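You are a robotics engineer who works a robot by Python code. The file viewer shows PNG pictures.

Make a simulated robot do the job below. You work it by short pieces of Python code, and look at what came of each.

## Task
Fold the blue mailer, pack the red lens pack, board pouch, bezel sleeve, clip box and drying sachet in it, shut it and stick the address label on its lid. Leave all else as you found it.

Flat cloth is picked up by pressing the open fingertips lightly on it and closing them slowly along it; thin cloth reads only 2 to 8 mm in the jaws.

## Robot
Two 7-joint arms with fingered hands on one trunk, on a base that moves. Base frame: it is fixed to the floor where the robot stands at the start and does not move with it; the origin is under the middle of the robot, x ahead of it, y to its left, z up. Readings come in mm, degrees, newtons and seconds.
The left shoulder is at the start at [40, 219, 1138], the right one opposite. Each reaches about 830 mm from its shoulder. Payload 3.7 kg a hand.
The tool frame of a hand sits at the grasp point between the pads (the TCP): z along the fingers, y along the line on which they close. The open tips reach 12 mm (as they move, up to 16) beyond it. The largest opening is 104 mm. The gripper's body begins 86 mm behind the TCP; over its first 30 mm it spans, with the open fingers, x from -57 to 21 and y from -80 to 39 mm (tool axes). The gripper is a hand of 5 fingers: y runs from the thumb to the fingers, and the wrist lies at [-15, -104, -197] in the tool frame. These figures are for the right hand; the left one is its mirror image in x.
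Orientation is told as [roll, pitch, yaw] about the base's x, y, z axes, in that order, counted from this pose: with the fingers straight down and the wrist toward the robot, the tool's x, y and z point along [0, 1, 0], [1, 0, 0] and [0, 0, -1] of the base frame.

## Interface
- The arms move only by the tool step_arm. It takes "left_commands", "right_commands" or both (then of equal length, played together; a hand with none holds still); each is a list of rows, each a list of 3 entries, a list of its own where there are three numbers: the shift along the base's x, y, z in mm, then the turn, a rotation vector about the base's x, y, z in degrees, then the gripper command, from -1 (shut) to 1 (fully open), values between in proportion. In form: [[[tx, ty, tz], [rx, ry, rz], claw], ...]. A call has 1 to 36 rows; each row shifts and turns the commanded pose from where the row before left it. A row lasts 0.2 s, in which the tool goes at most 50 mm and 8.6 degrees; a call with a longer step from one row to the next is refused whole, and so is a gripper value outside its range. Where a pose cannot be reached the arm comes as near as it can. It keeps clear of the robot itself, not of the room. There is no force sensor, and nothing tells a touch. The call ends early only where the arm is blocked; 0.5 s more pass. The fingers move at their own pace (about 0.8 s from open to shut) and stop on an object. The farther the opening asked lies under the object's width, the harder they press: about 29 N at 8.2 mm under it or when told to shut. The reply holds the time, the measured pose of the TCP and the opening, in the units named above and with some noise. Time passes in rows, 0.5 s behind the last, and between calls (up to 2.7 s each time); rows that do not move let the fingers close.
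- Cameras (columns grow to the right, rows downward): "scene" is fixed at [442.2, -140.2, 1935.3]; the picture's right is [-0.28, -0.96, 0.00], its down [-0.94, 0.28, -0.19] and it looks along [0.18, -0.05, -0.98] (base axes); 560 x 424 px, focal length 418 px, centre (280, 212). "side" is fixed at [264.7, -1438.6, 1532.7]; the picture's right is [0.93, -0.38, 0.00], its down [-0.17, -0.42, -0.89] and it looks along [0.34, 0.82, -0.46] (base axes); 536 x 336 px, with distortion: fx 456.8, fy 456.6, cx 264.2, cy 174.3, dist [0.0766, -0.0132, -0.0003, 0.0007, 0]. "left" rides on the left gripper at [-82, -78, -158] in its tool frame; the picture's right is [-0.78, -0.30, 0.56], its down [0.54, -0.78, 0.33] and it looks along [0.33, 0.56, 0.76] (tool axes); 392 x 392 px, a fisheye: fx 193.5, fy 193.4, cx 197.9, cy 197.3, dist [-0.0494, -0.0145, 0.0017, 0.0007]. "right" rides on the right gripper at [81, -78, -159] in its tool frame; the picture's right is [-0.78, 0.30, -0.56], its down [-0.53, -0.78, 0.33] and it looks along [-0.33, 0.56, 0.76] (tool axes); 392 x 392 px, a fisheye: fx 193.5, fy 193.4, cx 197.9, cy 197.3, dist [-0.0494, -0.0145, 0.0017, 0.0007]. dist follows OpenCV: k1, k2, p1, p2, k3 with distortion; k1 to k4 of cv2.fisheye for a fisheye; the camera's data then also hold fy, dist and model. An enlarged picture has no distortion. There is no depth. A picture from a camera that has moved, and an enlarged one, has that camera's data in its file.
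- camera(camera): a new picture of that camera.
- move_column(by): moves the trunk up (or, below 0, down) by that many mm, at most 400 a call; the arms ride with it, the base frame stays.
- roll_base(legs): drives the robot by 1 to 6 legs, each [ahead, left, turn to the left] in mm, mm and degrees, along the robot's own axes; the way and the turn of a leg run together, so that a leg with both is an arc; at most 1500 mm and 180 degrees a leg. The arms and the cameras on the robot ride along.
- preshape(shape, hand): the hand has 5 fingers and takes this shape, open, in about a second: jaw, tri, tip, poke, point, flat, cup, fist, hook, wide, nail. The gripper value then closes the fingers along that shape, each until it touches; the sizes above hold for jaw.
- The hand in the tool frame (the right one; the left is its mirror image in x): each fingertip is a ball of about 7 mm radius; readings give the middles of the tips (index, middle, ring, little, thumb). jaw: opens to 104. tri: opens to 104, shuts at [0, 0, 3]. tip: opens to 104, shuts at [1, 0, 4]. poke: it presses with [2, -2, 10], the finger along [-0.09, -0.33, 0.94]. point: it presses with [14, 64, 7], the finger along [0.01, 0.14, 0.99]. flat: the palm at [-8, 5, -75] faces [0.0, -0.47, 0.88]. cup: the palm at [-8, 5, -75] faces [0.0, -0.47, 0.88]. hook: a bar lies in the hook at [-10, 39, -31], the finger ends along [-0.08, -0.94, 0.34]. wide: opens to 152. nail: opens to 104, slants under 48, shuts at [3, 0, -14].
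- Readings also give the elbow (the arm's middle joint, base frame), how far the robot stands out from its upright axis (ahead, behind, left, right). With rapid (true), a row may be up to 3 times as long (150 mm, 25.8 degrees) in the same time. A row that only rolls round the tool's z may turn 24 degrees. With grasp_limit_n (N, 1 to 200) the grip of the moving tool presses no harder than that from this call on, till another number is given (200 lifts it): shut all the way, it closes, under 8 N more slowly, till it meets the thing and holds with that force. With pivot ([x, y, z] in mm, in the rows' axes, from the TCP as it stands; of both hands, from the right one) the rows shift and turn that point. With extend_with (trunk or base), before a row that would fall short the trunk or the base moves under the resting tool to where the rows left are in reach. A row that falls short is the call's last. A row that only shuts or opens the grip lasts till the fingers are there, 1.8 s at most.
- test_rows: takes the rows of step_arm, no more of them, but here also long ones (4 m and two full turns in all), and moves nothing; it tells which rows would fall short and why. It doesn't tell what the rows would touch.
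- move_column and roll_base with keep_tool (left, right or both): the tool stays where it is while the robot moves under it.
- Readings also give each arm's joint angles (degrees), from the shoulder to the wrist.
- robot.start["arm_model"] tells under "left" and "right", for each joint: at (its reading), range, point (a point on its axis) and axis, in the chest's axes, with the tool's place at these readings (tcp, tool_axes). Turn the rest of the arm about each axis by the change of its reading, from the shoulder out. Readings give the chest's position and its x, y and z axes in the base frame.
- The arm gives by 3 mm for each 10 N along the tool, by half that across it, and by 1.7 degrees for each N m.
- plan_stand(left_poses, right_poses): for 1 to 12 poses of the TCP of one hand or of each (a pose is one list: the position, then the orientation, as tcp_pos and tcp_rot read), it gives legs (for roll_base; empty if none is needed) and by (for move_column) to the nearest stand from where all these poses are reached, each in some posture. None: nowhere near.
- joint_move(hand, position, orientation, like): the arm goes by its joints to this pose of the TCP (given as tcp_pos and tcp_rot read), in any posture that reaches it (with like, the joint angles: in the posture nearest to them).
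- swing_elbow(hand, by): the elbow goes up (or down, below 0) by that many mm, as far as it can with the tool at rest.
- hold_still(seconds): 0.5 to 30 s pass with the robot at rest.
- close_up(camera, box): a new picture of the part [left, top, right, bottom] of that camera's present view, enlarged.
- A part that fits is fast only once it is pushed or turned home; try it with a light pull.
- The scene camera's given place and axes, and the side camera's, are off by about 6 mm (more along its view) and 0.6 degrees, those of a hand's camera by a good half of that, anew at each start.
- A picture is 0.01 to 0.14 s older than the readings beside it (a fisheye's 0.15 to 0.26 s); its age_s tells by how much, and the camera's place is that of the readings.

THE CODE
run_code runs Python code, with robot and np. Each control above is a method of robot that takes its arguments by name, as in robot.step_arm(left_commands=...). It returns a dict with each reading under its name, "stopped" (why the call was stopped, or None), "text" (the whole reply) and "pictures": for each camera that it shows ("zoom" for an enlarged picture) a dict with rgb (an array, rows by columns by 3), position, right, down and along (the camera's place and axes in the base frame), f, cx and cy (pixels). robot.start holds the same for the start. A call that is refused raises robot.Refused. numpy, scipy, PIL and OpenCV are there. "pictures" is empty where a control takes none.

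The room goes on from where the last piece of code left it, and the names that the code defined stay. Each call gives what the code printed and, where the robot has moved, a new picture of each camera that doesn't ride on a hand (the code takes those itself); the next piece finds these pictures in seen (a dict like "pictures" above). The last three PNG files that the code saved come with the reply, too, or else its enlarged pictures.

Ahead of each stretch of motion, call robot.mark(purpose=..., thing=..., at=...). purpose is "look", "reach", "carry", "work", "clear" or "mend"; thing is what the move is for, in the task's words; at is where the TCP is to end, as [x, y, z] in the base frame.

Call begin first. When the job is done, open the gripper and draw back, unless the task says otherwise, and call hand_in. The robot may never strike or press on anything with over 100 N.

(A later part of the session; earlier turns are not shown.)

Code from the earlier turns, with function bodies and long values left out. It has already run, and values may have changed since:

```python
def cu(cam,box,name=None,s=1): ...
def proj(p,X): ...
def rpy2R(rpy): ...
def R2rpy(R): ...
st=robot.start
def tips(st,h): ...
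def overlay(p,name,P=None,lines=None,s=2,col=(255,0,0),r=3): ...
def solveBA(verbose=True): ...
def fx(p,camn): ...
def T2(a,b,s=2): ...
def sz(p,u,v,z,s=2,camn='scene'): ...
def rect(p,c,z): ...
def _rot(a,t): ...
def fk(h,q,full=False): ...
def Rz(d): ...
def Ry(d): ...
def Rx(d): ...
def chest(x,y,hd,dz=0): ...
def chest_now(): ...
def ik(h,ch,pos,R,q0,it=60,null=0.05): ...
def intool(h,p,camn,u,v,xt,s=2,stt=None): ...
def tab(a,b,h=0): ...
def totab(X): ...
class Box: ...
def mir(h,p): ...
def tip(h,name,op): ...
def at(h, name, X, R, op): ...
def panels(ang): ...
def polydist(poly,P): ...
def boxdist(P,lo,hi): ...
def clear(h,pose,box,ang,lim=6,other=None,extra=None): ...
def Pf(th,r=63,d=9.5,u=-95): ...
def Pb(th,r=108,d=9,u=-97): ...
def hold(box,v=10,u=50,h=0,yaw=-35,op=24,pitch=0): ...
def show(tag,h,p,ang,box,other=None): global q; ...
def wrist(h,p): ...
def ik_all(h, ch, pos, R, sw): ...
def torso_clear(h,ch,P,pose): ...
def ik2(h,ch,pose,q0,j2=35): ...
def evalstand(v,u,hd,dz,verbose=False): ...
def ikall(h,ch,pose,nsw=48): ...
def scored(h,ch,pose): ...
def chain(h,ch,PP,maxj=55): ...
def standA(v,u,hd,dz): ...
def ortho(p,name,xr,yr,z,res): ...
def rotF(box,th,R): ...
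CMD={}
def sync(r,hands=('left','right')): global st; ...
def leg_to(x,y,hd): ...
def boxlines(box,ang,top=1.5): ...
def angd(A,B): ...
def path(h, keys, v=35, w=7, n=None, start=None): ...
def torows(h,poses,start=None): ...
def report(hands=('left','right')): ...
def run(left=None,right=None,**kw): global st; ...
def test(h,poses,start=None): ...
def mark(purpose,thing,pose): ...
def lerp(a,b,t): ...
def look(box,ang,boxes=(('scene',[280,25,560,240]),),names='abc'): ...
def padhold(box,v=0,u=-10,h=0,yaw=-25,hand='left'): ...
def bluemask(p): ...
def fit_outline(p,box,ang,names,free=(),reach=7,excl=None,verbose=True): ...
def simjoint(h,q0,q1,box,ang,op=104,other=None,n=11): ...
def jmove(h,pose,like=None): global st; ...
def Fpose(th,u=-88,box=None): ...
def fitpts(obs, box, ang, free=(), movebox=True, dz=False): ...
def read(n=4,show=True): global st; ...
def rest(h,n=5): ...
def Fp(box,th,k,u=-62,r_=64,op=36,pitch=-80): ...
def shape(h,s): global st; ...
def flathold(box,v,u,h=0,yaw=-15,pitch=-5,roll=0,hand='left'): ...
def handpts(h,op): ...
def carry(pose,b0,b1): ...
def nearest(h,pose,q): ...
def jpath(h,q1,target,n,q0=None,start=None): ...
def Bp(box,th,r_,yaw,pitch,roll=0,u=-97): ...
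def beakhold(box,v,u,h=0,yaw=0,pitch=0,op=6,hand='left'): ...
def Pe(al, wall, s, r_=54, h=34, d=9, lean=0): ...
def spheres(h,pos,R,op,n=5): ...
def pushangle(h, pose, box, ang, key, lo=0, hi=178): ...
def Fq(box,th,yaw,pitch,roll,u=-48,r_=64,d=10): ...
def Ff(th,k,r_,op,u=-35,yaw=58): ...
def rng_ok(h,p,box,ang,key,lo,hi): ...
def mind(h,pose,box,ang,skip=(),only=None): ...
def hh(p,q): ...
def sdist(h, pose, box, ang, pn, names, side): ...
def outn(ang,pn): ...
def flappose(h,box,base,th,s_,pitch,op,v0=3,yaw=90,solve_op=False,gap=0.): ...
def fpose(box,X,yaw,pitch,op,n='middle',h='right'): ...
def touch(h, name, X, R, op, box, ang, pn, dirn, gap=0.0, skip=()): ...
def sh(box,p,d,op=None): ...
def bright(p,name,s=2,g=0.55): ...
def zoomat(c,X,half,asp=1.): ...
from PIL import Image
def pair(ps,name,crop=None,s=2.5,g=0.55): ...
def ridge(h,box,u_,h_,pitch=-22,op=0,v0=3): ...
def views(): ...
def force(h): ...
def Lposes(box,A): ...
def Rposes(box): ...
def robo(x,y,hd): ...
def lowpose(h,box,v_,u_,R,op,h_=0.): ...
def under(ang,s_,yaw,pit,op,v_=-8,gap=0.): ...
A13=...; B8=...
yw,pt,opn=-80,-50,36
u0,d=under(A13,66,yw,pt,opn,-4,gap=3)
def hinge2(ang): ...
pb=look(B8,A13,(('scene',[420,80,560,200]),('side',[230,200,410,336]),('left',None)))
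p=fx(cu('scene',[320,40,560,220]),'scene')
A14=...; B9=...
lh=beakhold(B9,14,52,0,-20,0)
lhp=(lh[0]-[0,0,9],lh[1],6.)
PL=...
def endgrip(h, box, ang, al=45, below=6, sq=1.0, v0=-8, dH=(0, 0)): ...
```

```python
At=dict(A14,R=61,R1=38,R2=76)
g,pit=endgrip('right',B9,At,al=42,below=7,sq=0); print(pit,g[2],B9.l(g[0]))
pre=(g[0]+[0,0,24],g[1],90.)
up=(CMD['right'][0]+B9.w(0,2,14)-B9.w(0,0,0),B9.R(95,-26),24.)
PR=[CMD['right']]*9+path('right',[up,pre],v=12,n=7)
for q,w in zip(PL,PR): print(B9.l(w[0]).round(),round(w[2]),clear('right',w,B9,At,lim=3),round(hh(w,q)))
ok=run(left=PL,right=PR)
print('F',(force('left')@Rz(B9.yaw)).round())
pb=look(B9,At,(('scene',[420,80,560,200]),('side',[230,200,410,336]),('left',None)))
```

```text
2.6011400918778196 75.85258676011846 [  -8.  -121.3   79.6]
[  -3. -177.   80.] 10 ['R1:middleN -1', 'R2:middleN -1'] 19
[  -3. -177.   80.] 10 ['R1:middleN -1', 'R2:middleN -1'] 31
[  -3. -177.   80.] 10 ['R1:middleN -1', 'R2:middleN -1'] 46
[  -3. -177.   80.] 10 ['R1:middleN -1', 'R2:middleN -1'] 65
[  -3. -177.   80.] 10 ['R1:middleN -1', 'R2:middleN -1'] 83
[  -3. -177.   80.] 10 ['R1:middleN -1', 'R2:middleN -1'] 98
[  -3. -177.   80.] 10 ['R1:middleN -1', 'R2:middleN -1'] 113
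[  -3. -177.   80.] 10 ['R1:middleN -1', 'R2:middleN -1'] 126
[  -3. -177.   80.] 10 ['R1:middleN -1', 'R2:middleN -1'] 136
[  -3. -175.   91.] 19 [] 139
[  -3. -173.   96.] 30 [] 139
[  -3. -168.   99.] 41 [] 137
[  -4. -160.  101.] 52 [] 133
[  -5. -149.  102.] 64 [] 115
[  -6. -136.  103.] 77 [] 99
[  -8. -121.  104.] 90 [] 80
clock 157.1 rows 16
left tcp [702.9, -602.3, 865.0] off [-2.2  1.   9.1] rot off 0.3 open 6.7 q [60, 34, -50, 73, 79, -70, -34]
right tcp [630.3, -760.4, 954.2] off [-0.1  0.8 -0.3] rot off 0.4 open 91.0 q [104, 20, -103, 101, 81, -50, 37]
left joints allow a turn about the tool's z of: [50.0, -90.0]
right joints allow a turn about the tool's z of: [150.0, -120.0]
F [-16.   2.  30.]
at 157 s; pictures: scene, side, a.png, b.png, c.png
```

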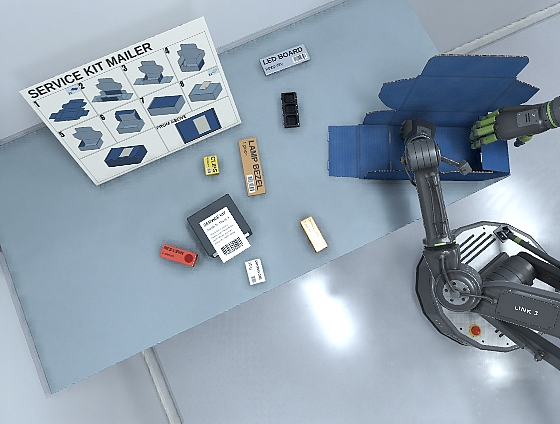

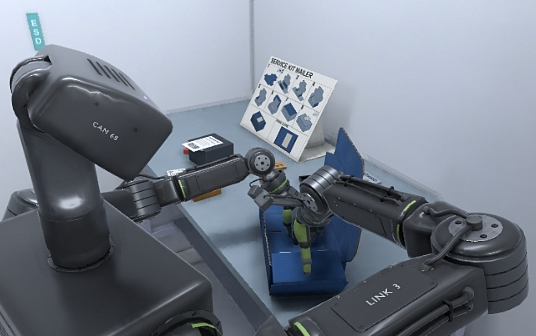

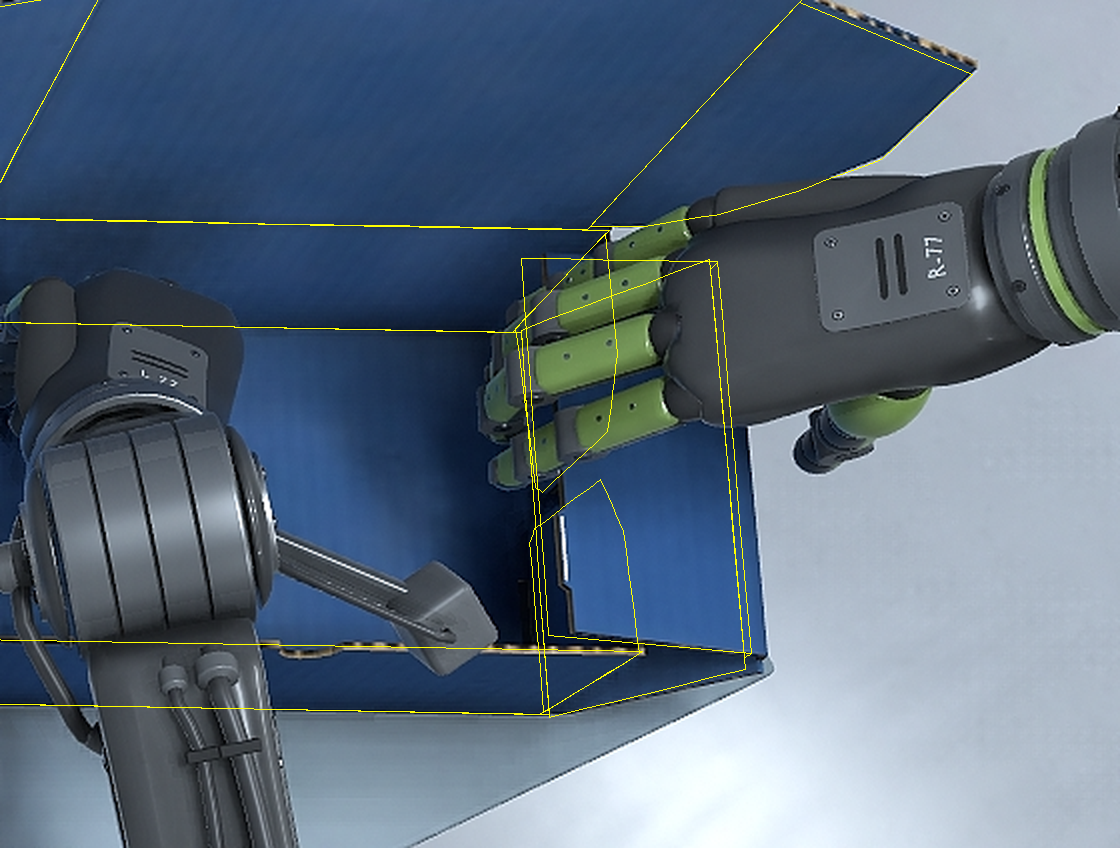

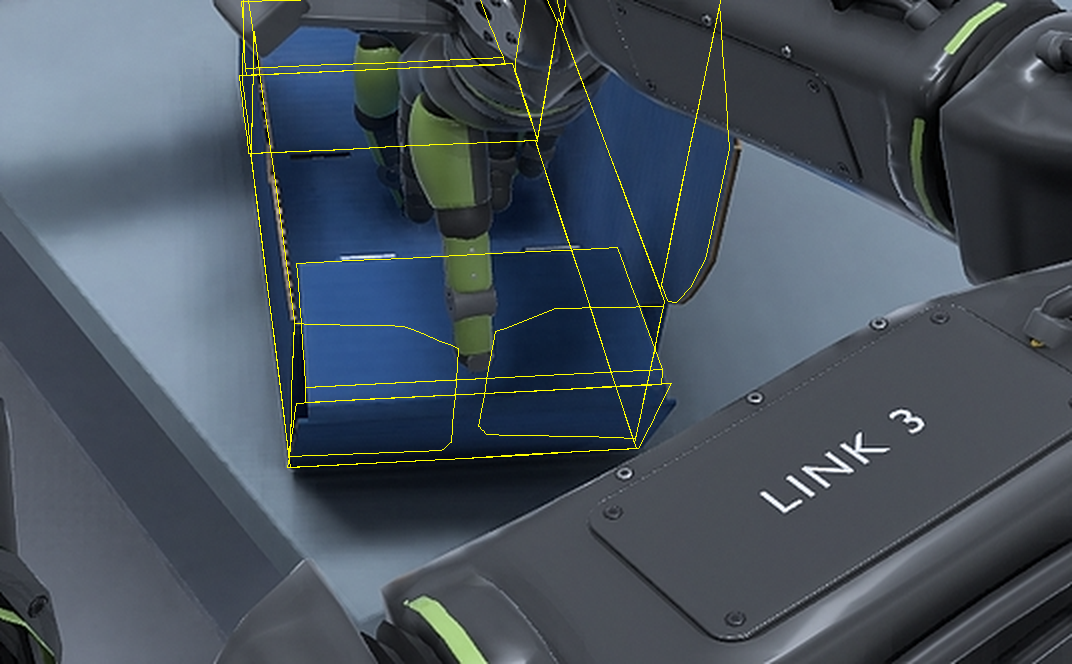

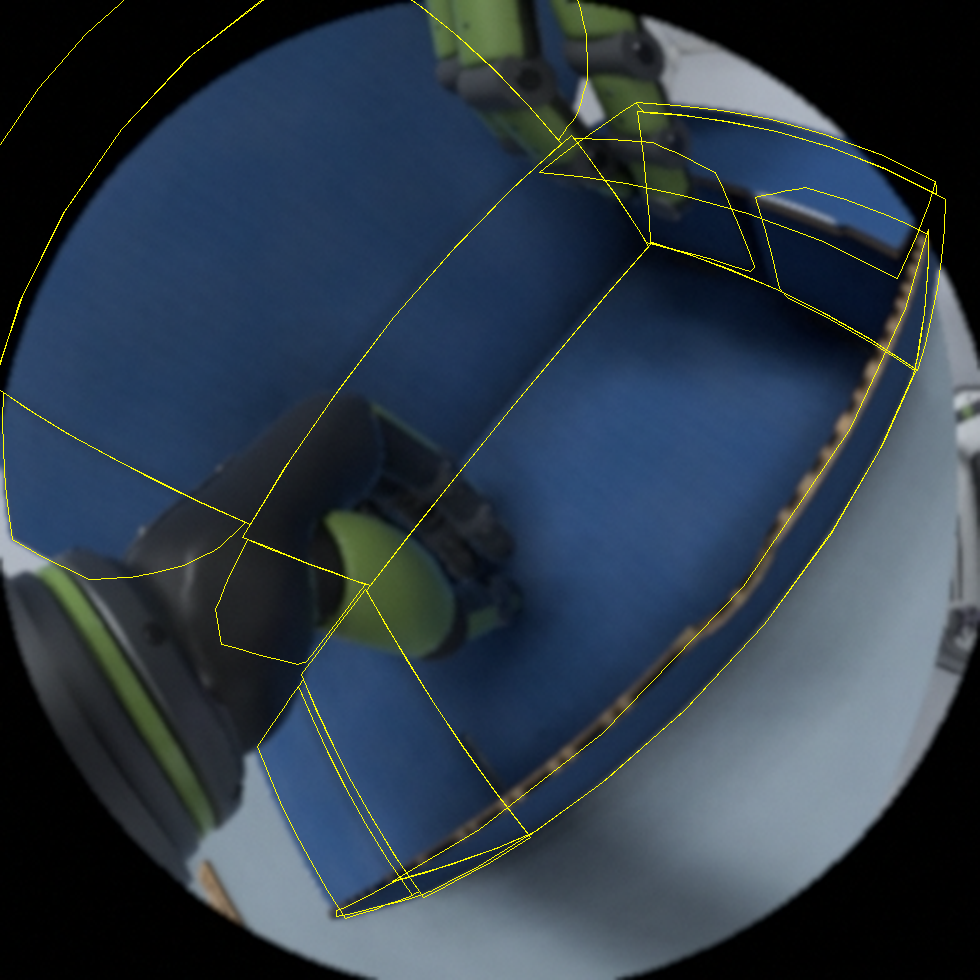

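```python
g,pit=endgrip('right',B9,A14,al=40,below=7,sq=0); print(pit,g[2],B9.l(g[0]))
PR=path('right',[((g[0]+[0,0,10],g[1],90.),14),((g[0],g[1],86.),8)])+[(g[0],g[1],g[2]-5)]
for w in PR: print(B9.l(w[0]).round(),round(w[2]),clear('right',w,B9,A14,lim=2))
ok=run(right=PR)
print(np.round(st['right_fingertips']).tolist()); print(B9.l(tips(st,'right')).round(1)); print('F',(force('right')@Rz(B9.yaw)).round())
z1=zoomat('left',B9.w(-20,-120,80),60); bright(z1,'a.png',2.5)
z2=zoomat('right',B9.w(-30,-150,72),60); bright(z2,'b.png',2.5)
```

```text
-3.035746267253886 76.0311794234089 [  -8.  -128.4   79.8]
[  -8. -128.   93.] 90 []
[  -8. -128.   86.] 89 []
[  -8. -128.   80.] 86 ['R2:index 1']
[  -8. -128.   80.] 71 ['R1:thumb -2', 'R2:index -5']
clock 159.2 rows 4
left tcp [703.4, -603.9, 864.2] off [-1.7 -0.6  8.3] rot off 0.1 open 6.5 q [59, 34, -50, 72, 79, -70, -34]
right tcp [627.5, -768.4, 932.0] off [-0.7 -0.4  1.3] rot off 0.3 open 65.5 q [100, 24, -106, 107, 68, -44, 46]
right joints allow a turn about the tool's z of: [150.0, -180.0]
[[6.0, 37.0, 4.0], [-11.0, 40.0, 4.0], [-28.0, 40.0, 1.0], [-43.0, 39.0, -12.0], [0.0, -39.0, 4.0]]
[[ -14.2  -91.6   79.1]
 [   2.4  -89.3   79.1]
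 [  19.4  -89.1   82.3]
 [  34.6  -90.9   94.9]
 [  -8.9 -167.6   75.3]]
F [-4. -4.  4.]
at 159 s; pictures: scene, side, a.png, b.png
```

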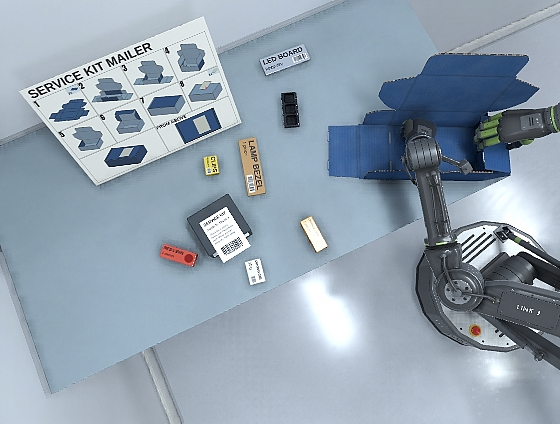

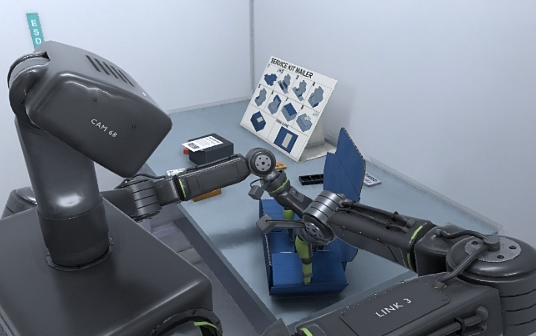

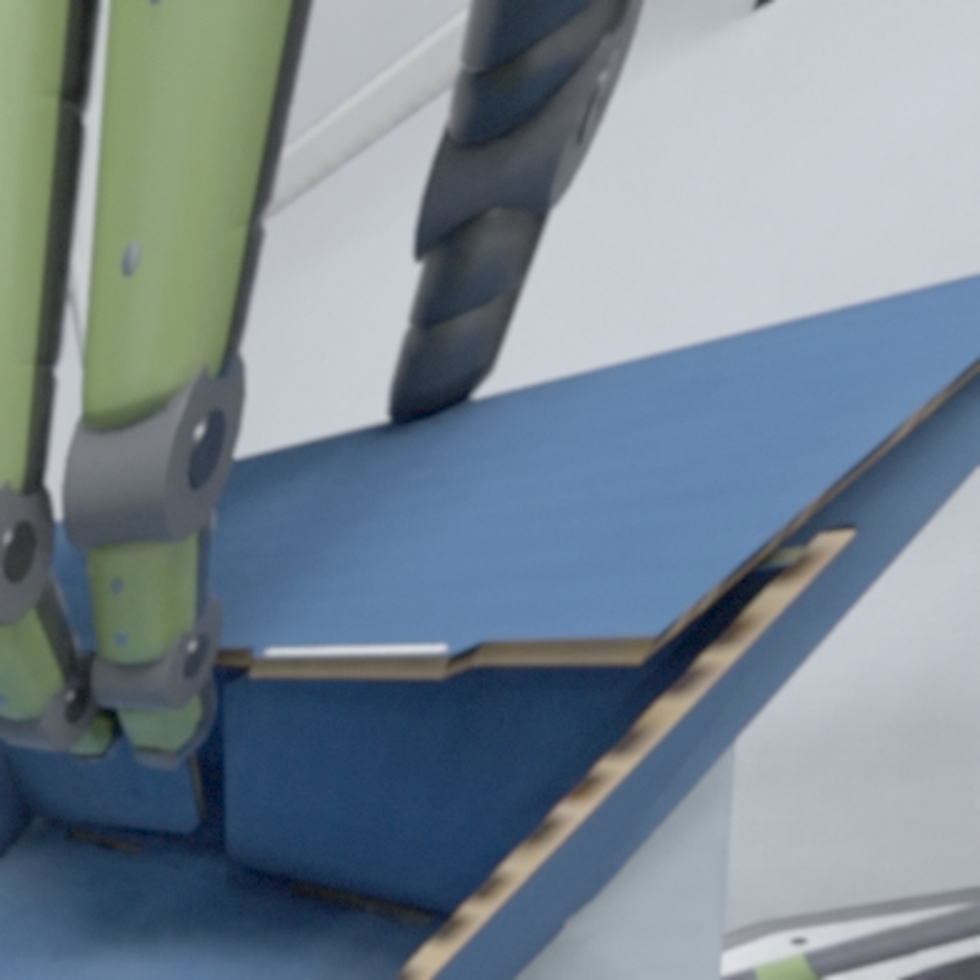

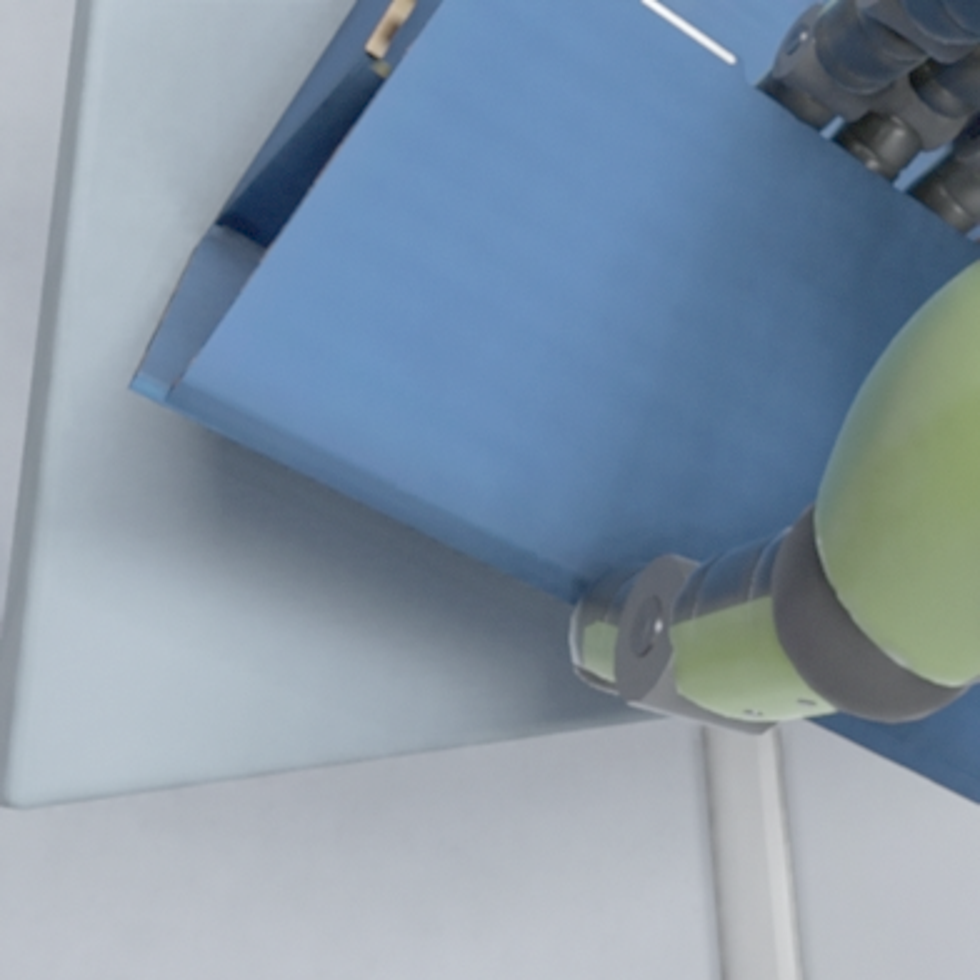

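```python
def flapframe(box,ang,S='R'):
    q=panels(ang)[S+'2']; a=(q[0]+q[1])/2; e=(q[2]+q[3])/2-a; e/=np.linalg.norm(e); x=np.array([1.,0,0]); M=np.c_[x,e,np.cross(x,e)]
    return box.w(a),Rz(box.yaw)@M
def ride(pose,box,a0,a1,d=(0,0,0),S='R'):
    p0,M0=flapframe(box,a0,S); p1,M1=flapframe(box,a1,S); T=M1@M0.T
    return (p1+T@(pose[0]-p0)+Rz(box.yaw)@np.array(d,float),T@pose[1],pose[2])
G0=CMD['right']
stg=[((66,37,65),(0,0,0)),((78,40,48),(0,0,-1)),((87,43,34),(0,0,-2.5)),((90,44,25),(0,0.5,-4.5))]
KS=[ride(G0,B9,A14,dict(A14,R=a,R1=b,R2=c),d) for (a,b,c),d in stg]
PR=path('right',KS,v=8,w=3)
for w in KS: print(B9.l(w[0]).round(),R2rpy(w[1]).round(),round(hh(w,CMD['left'])))
ok=run(right=PR)
print(np.round(st['right_fingertips']).tolist()); print(B9.l(tips(st,'right')).round(1)); print('F',(force('right')@Rz(B9.yaw)).round())
Au=dict(A14,R=90,R1=44,R2=25)
z1=zoomat('left',B9.w(-30,-100,85),70); overlay(z1,'a.png',lines=boxlines(B9,Au,0),s=2.5)
z2=zoomat('right',B9.w(-45,-115,80),50); bright(z2,'b.png',2.5)
z4=zoomat('scene',B9.w(-70,-119,76),12); bright(z4,'c.png',2)
```

```text
[  -8. -116.   87.] [ 0. -5. 72.] 84
[ -8. -99.  92.] [ 0. -7. 72.] 69
[ -8. -86.  92.] [ 0. -9. 72.] 59
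[ -8. -82.  93.] [ -0. -14.  72.] 56
clock 161.4 rows 8
left tcp [705.5, -605.8, 863.0] off [ 0.4 -2.5  7.1] rot off 0.5 open 8.4 q [59, 34, -50, 72, 79, -69, -35]
right tcp [642.5, -724.8, 953.0] off [ 0.  -0.6  9.2] rot off 1.0 open 66.1 q [97, 22, -102, 104, 57, -40, 50]
right joints allow a turn about the tool's z of: [150.0, -10.0]
[[6.0, 42.0, 4.0], [-11.0, 42.0, 4.0], [-28.0, 43.0, 1.0], [-41.0, 41.0, -11.0], [0.0, -37.0, 3.0]]
[[ -13.6  -41.3  107.1]
 [   2.7  -40.6  108. ]
 [  19.7  -40.9  110.3]
 [  33.4  -44.9  122.2]
 [  -8.1 -118.6   91.1]]
F [ 1.  3. 32.]
at 162 s; pictures: scene, side, a.png, b.png, c.png
```

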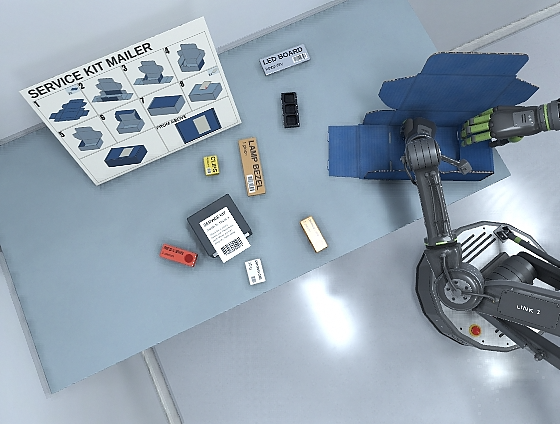

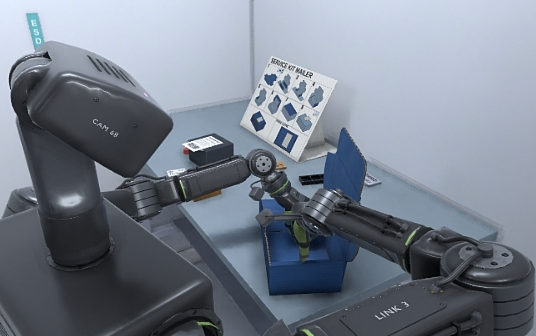

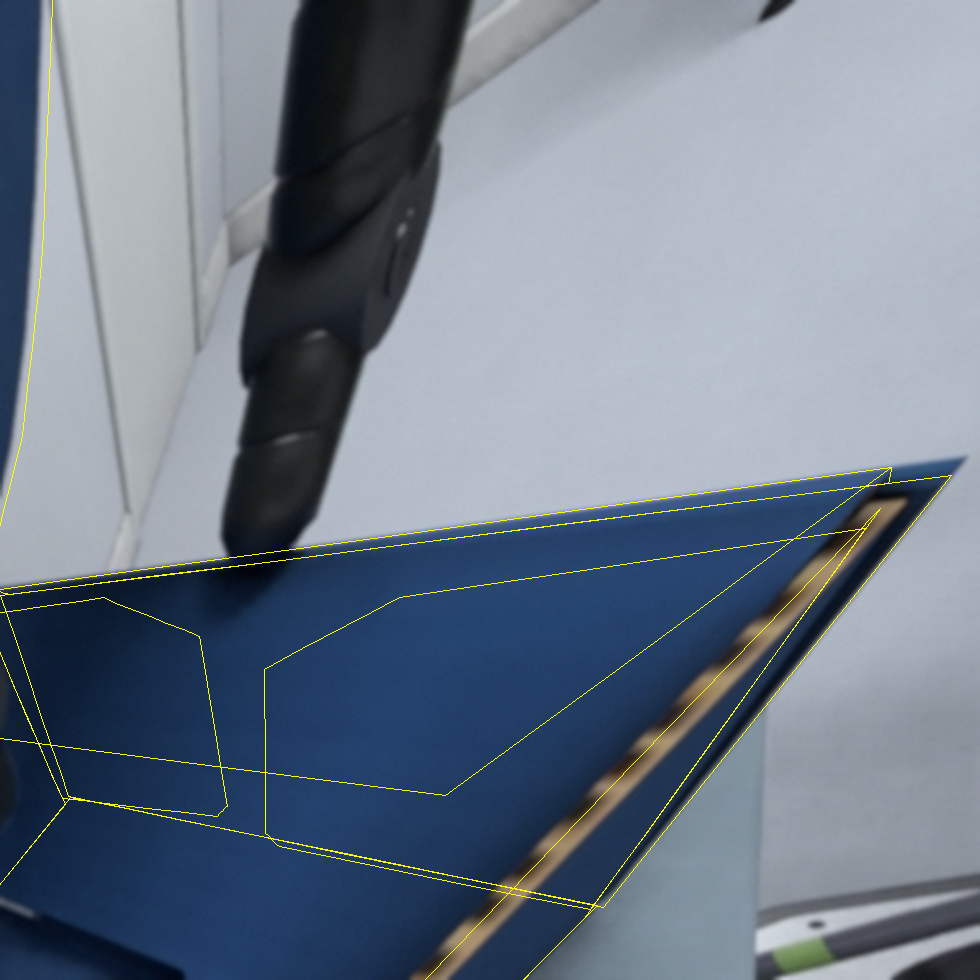

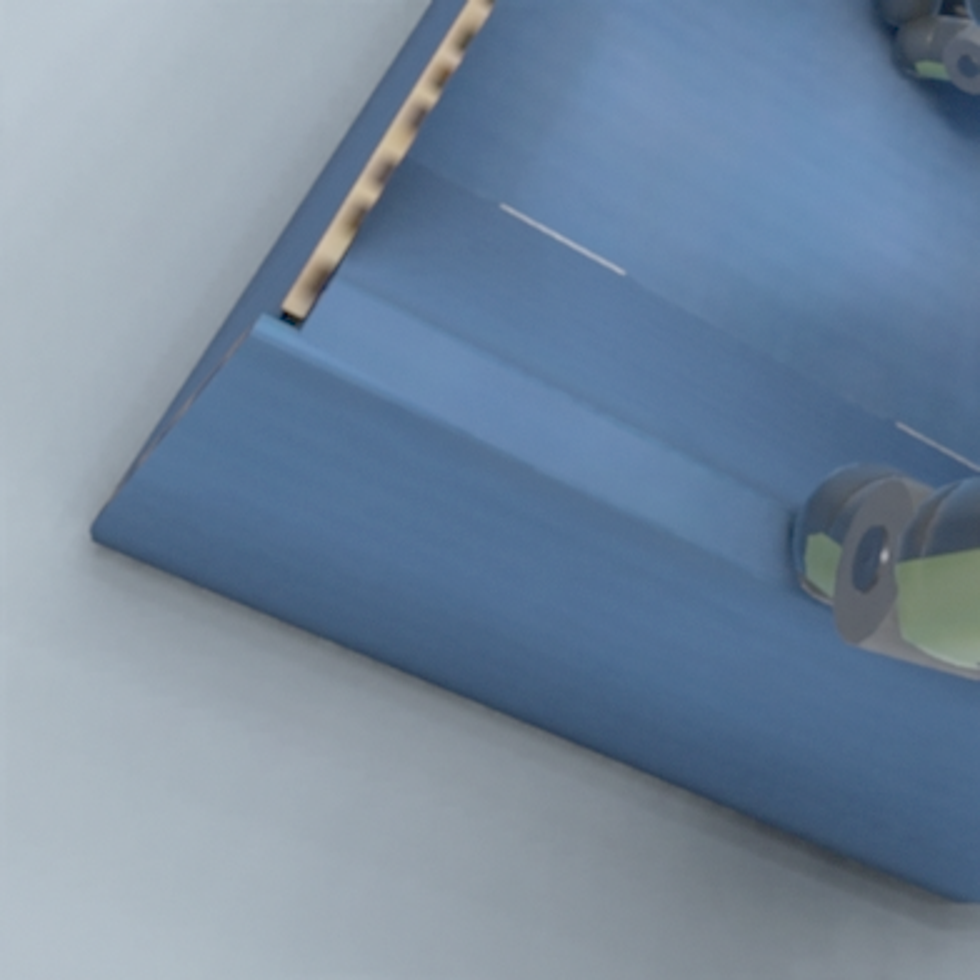

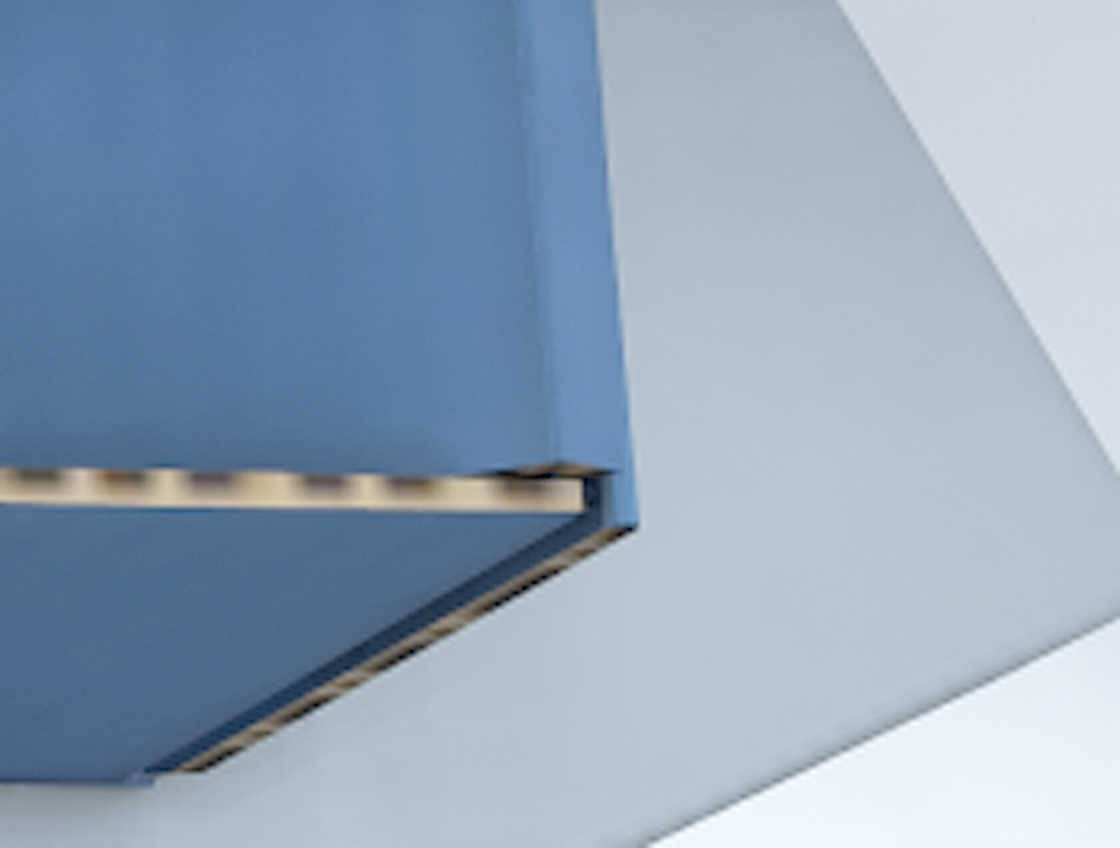

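```python
Ax=dict(A14,R=90.5,R1=66,R2=76)
pb=look(B9,Ax,(('scene',[440,100,540,190]),('left',None)))
zr=zoomat('right',B9.w(-68,-118,78),22); 
from PIL import ImageDraw
def sect(p,box,ang,v_,name,s=2.5,R1s=(60,70,80),g=0.55):
    a=(np.clip(p['rgb']/255.,0,1)**g*255).astype(np.uint8); im=Image.fromarray(a); im=im.resize((int(im.width*s),int(im.height*s)),Image.BICUBIC); D=ImageDraw.Draw(im)
    for r1,col in zip(R1s,('red','yellow','lime')):
        PN=panels(dict(ang,R1=r1,R2=ang['R1']+ang['R2']-r1)); P=[PN['R'][0],PN['R'][3],PN['R2'][0],PN['R2'][3]]; P=np.array(P); P[:,0]=v_
        U=proj(p,box.w(P))*s; D.line([tuple(x) for x in U],fill=col,width=1)
    im.save(name)
sect(zr,B9,Ax,-74,'c.png')
```

```text
at 162 s; pictures: a.png, b.png, c.png
```

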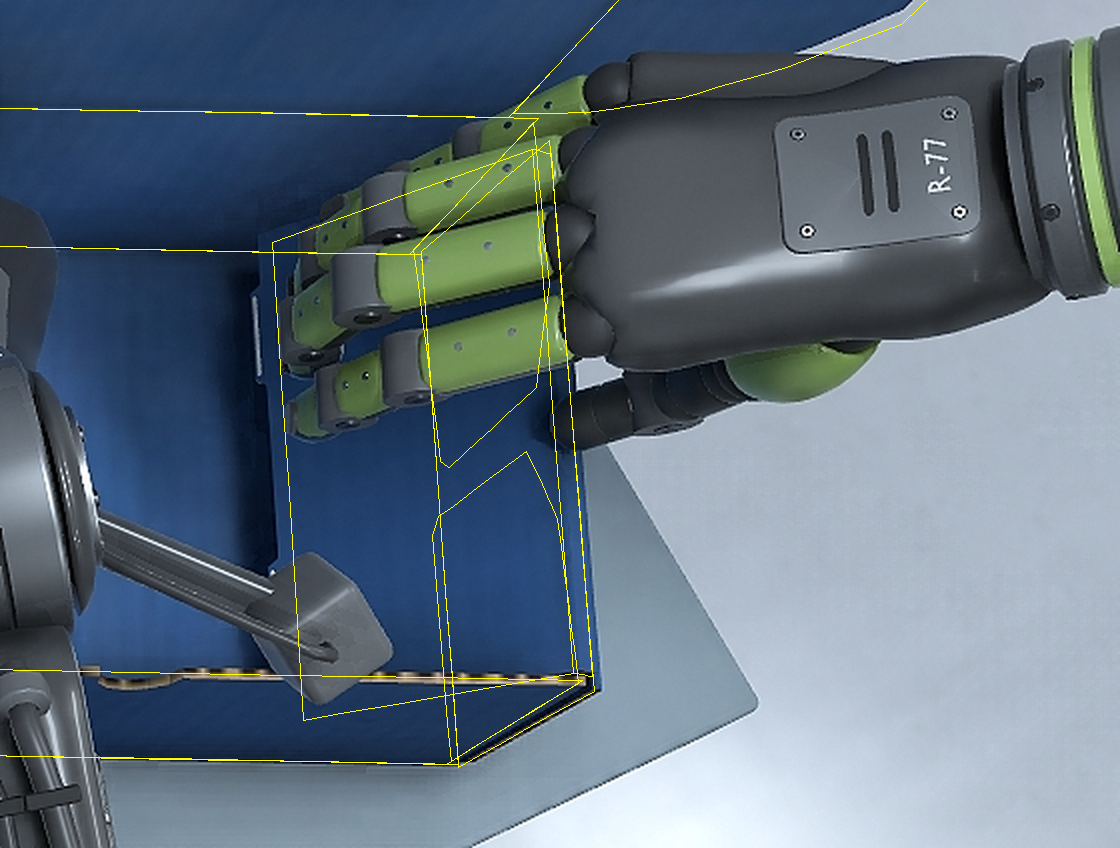

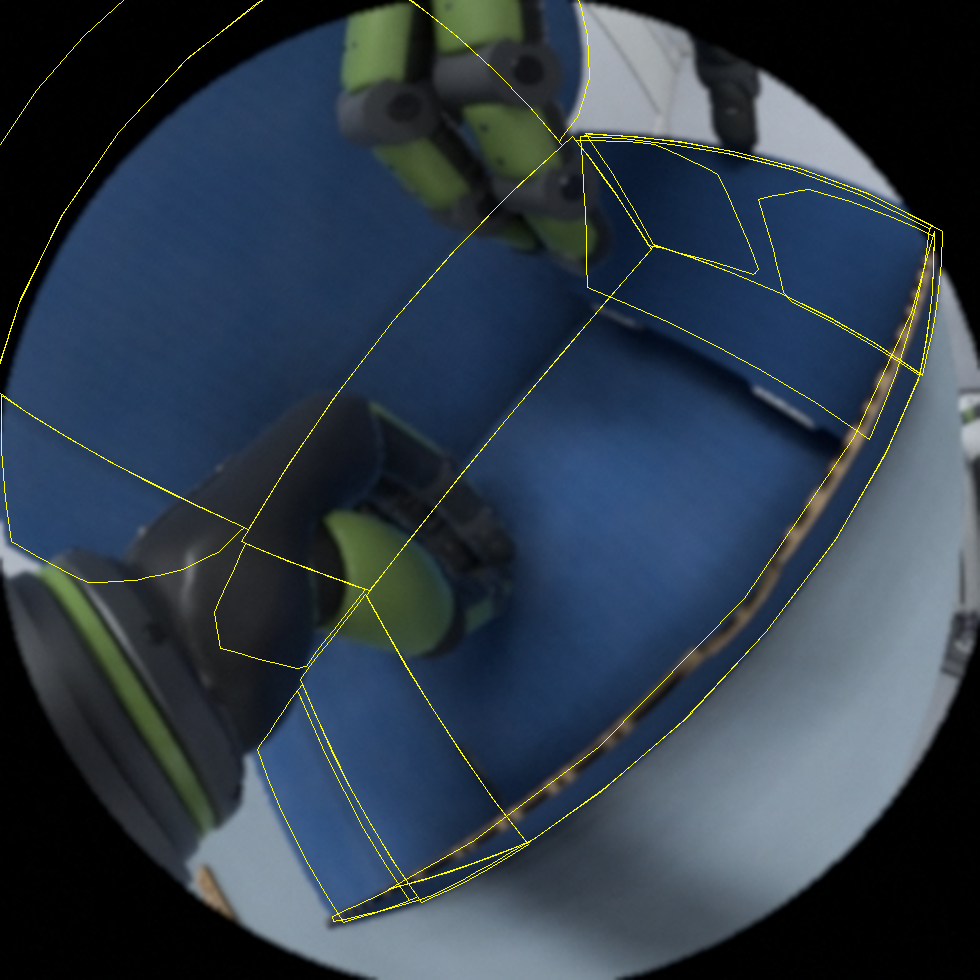

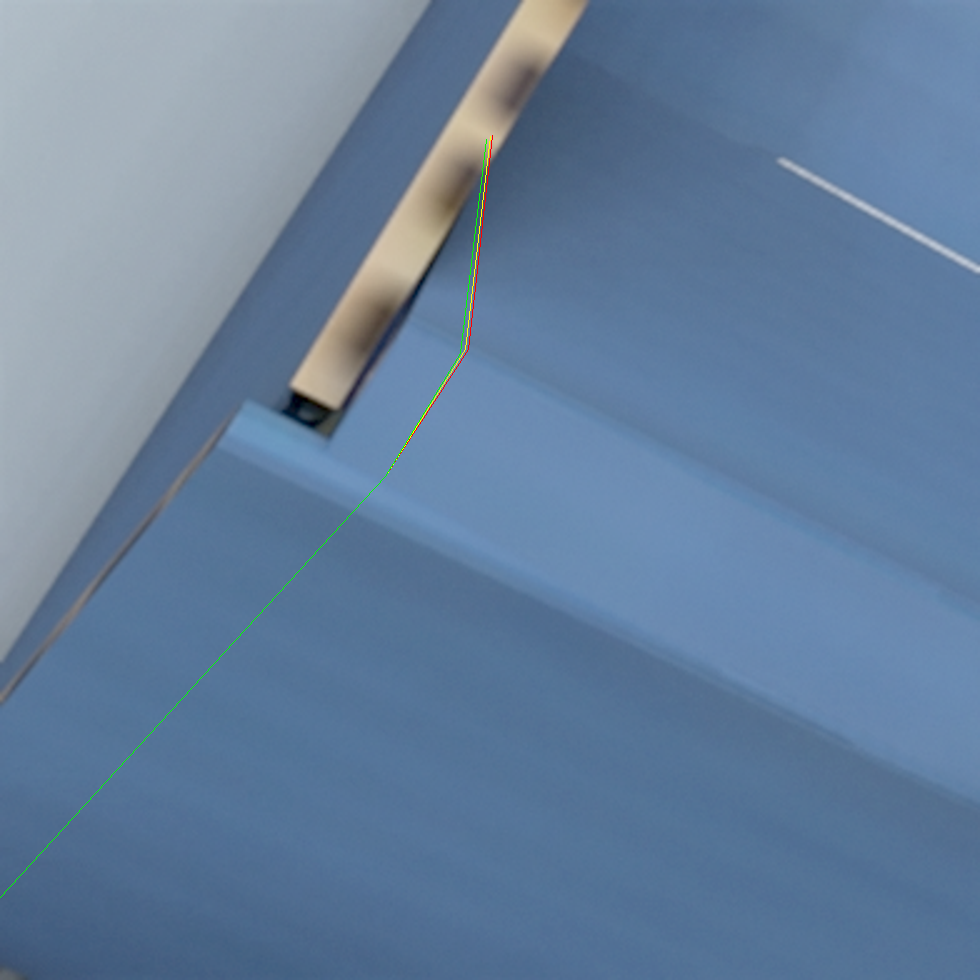

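```python
B9b,Ax=fitpts([(pb[0],258,233,2,'R2',2),(pb[0],601,689,2,'R',3),(pb[0],456,765,2,'R',0),(pb[0],586,682,2,'F',3)],B9,Ax,('R2',),movebox=True)
print(Ax)
def widths(p,box,ang,s):
    for r1 in (30,40,50,60,70,80,90):
        a=dict(ang,R1=r1,R2=ang['R1']+ang['R2']-r1); PN=panels(a); H1=PN['R1'][0].copy(); H2=PN['R2'][0].copy(); H1[0]=H2[0]=-74
        c=box.l(p['position']); d=(H1-c); d[0]=0; d/=np.linalg.norm(d); nv=np.array([0,d[2],-d[1]]); nv*=np.sign(-nv[1])
        n1=outn(a,'R1'); n2=outn(a,'R2'); nm=n1+n2; nm/=np.linalg.norm(nm)
        U=proj(p,box.w(np.array([H1+1.5*nv,H2+1.5*n1,H2+1.5*nm,H2+1.5*n2,H2])))*s
        print(r1,(U[0]-U[1:]).round().tolist())
widths(z4,B9,Ax,2)
zl=zoomat('left',B9.w(-70,-119,76),20); bright(zl,'a.png',2.5)
print(B9.l(zl['position']))
for r1 in (50,60,70,80,90):
    a=dict(Ax,R1=r1,R2=Ax['R1']+Ax['R2']-r1); PN=panels(a); H1=PN['R1'][0].copy(); H2=PN['R2'][0].copy(); H1[0]=H2[0]=-74
    print(r1,(proj(zl,B9.w(np.array([H2,H1,H1+[-4,0,0]])))*2.5).round().tolist())
```

```text
fit [675.4, -648.9, -17.8, 69.1] res [-0.   0.  -1.1  0.2  1.8  0.5 -0.1 -0.8]
{'F': np.float64(91.33020834393685), 'B': np.float64(84.73429793231676), 'WR': 8, 'BR': 90, 'FR': 90, 'R': 90.5, 'R1': 66, 'R2': np.float64(69.06205471012899), 'lid': 0}
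30 [[7.0, 23.0], [16.0, 26.0], [35.0, 25.0], [28.0, 21.0]]
40 [[25.0, 22.0], [35.0, 24.0], [53.0, 22.0], [46.0, 18.0]]
50 [[42.0, 19.0], [54.0, 21.0], [69.0, 19.0], [62.0, 15.0]]
60 [[60.0, 16.0], [71.0, 17.0], [85.0, 16.0], [78.0, 12.0]]
70 [[76.0, 13.0], [86.0, 13.0], [98.0, 12.0], [91.0, 8.0]]
80 [[90.0, 9.0], [99.0, 9.0], [110.0, 8.0], [103.0, 4.0]]
90 [[102.0, 5.0], [110.0, 4.0], [119.0, 3.0], [111.0, -1.0]]
[-89.7   4.  166.4]
50 [[845.0, 640.0], [852.0, 647.0], [935.0, 636.0]]
60 [[827.0, 662.0], [852.0, 647.0], [935.0, 636.0]]
70 [[811.0, 682.0], [852.0, 647.0], [935.0, 636.0]]
80 [[797.0, 701.0], [852.0, 647.0], [935.0, 636.0]]
90 [[784.0, 717.0], [852.0, 647.0], [935.0, 636.0]]
at 162 s; pictures: a.png
```

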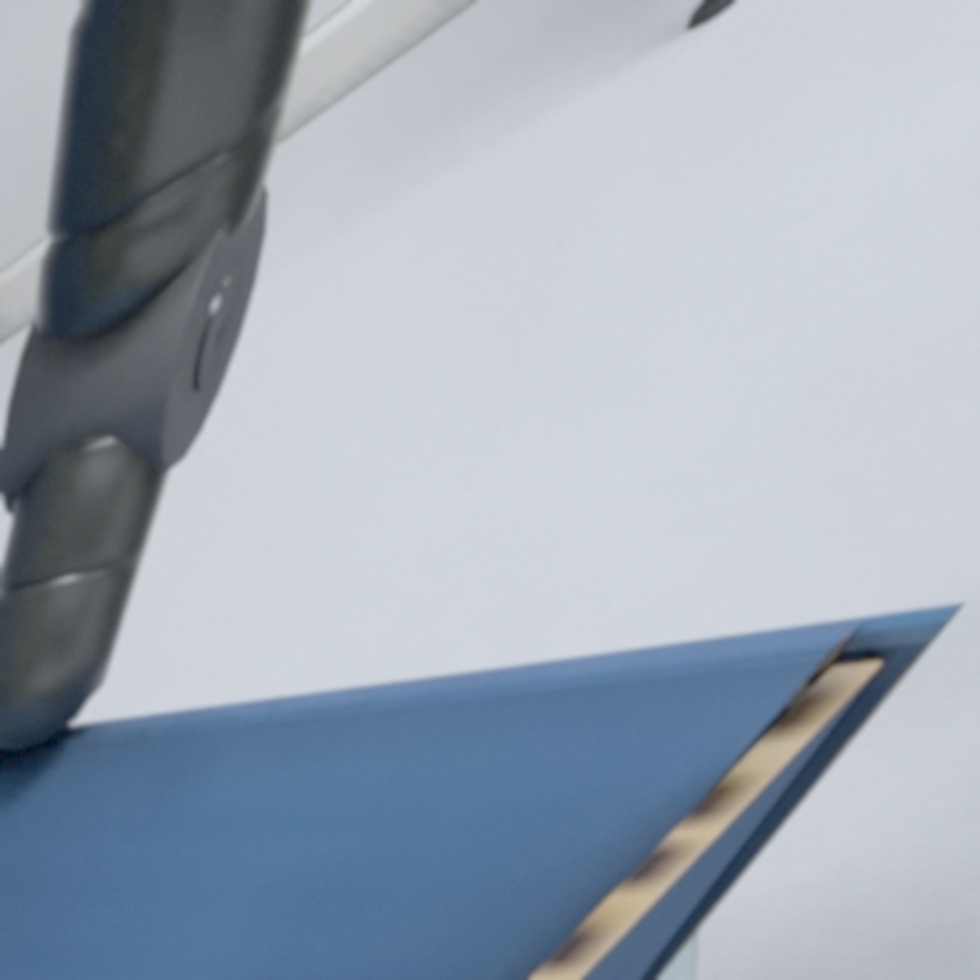

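```python
B9=Box([675.5,-648.7,850.9],-17.95)
Ar=dict(Ax,R=90,R1=52,R2=68)
t0=(np.array(st['right_tcp_pos'])+[0,0,1],CMD['right'][1],66.)
t1=at('right','thumb',B9.w(-8,-126,89),B9.R(90,-24),48)
t2=at('right','thumb',B9.w(-8,-131,81),B9.R(90,-40),24)
t3=at('right','thumb',B9.w(-8,-131.3,73),B9.R(90,-55),10)
t4=ridge('right',B9,117,87,-55,op=10)
PR=[t0]+path('right',[t1,t2,t3,(t4,3)],start=t0,v=12,w=7)+[ridge('right',B9,116.5,83,-53,op=10),ridge('right',B9,116,80,-50,op=10),ridge('right',B9,115.5,78,-48,op=10)]
for w in PR: print(B9.l(w[0]).round(),round(w[2]),clear('right',w,B9,Ar,lim=2))
mark('work','right roll flap of the mailer',PR[-1])
ok=run(right=PR)
print(B9.l(tips(st,'right')).round(1)); print('F',(force('right')@Rz(B9.yaw)).round())
z1=zoomat('left',B9.w(-30,-115,50),75); bright(z1,'a.png',2.5)
z4=zoomat('scene',B9.w(-70,-119,76),12); bright(z4,'c.png',2)
pb=look(B9,Ax,(('scene',[440,100,540,190]),),names='b')
```

```text
[ -8. -83. 103.] 66 []
[ -8. -92. 104.] 55 []
[  -8. -101.  104.] 45 []
[  -8. -109.  101.] 35 []
[  -8. -116.   97.] 26 ['R:thumb 1', 'R1:thumb 1']
[  -8. -121.   93.] 19 ['R:thumb -0', 'R1:thumb -0']
[  -8. -125.   88.] 12 ['R:thumb -1', 'R1:thumb -0']
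[  -8. -126.   85.] 10 ['R:thumb -0', 'R1:thumb 1']
[  -8. -127.   82.] 10 ['R:thumb 0', 'R1:middle -0', 'R2:middle -0']
[  -8. -127.   80.] 10 ['R:thumb 1', 'R1:middle -3', 'R2:middle -3']
[  -8. -127.   76.] 10 ['R:index -0', 'R1:middle -7', 'R2:middle -7']
[  -8. -127.   73.] 10 ['R:index -2', 'R1:index -8', 'R2:index -8']
[  -8. -126.   72.] 10 ['R:index -3', 'R1:index -8', 'R2:index -8']
clock 164.8 rows 13
left tcp [704.1, -606.3, 865.1] off [-1.  -3.   9.2] rot off 0.5 open 5.6 q [60, 34, -51, 72, 80, -69, -34]
right tcp [629.3, -768.4, 930.9] off [ 0.4 -1.9  8.2] rot off 1.1 open 14.1 q [49, 40, -76, 119, -18, -24, 75]
right joints allow a turn about the tool's z of: [120.0, -290.0]
[[ -13.4 -118.1   87.3]
 [   4.1 -116.7   88. ]
 [  20.9 -121.3   87.8]
 [  34.7 -129.    96.8]
 [  -8.3 -129.6   83.3]]
F [ 6.  6. 40.]
at 165 s; pictures: scene, side, a.png, c.png, b.png
```

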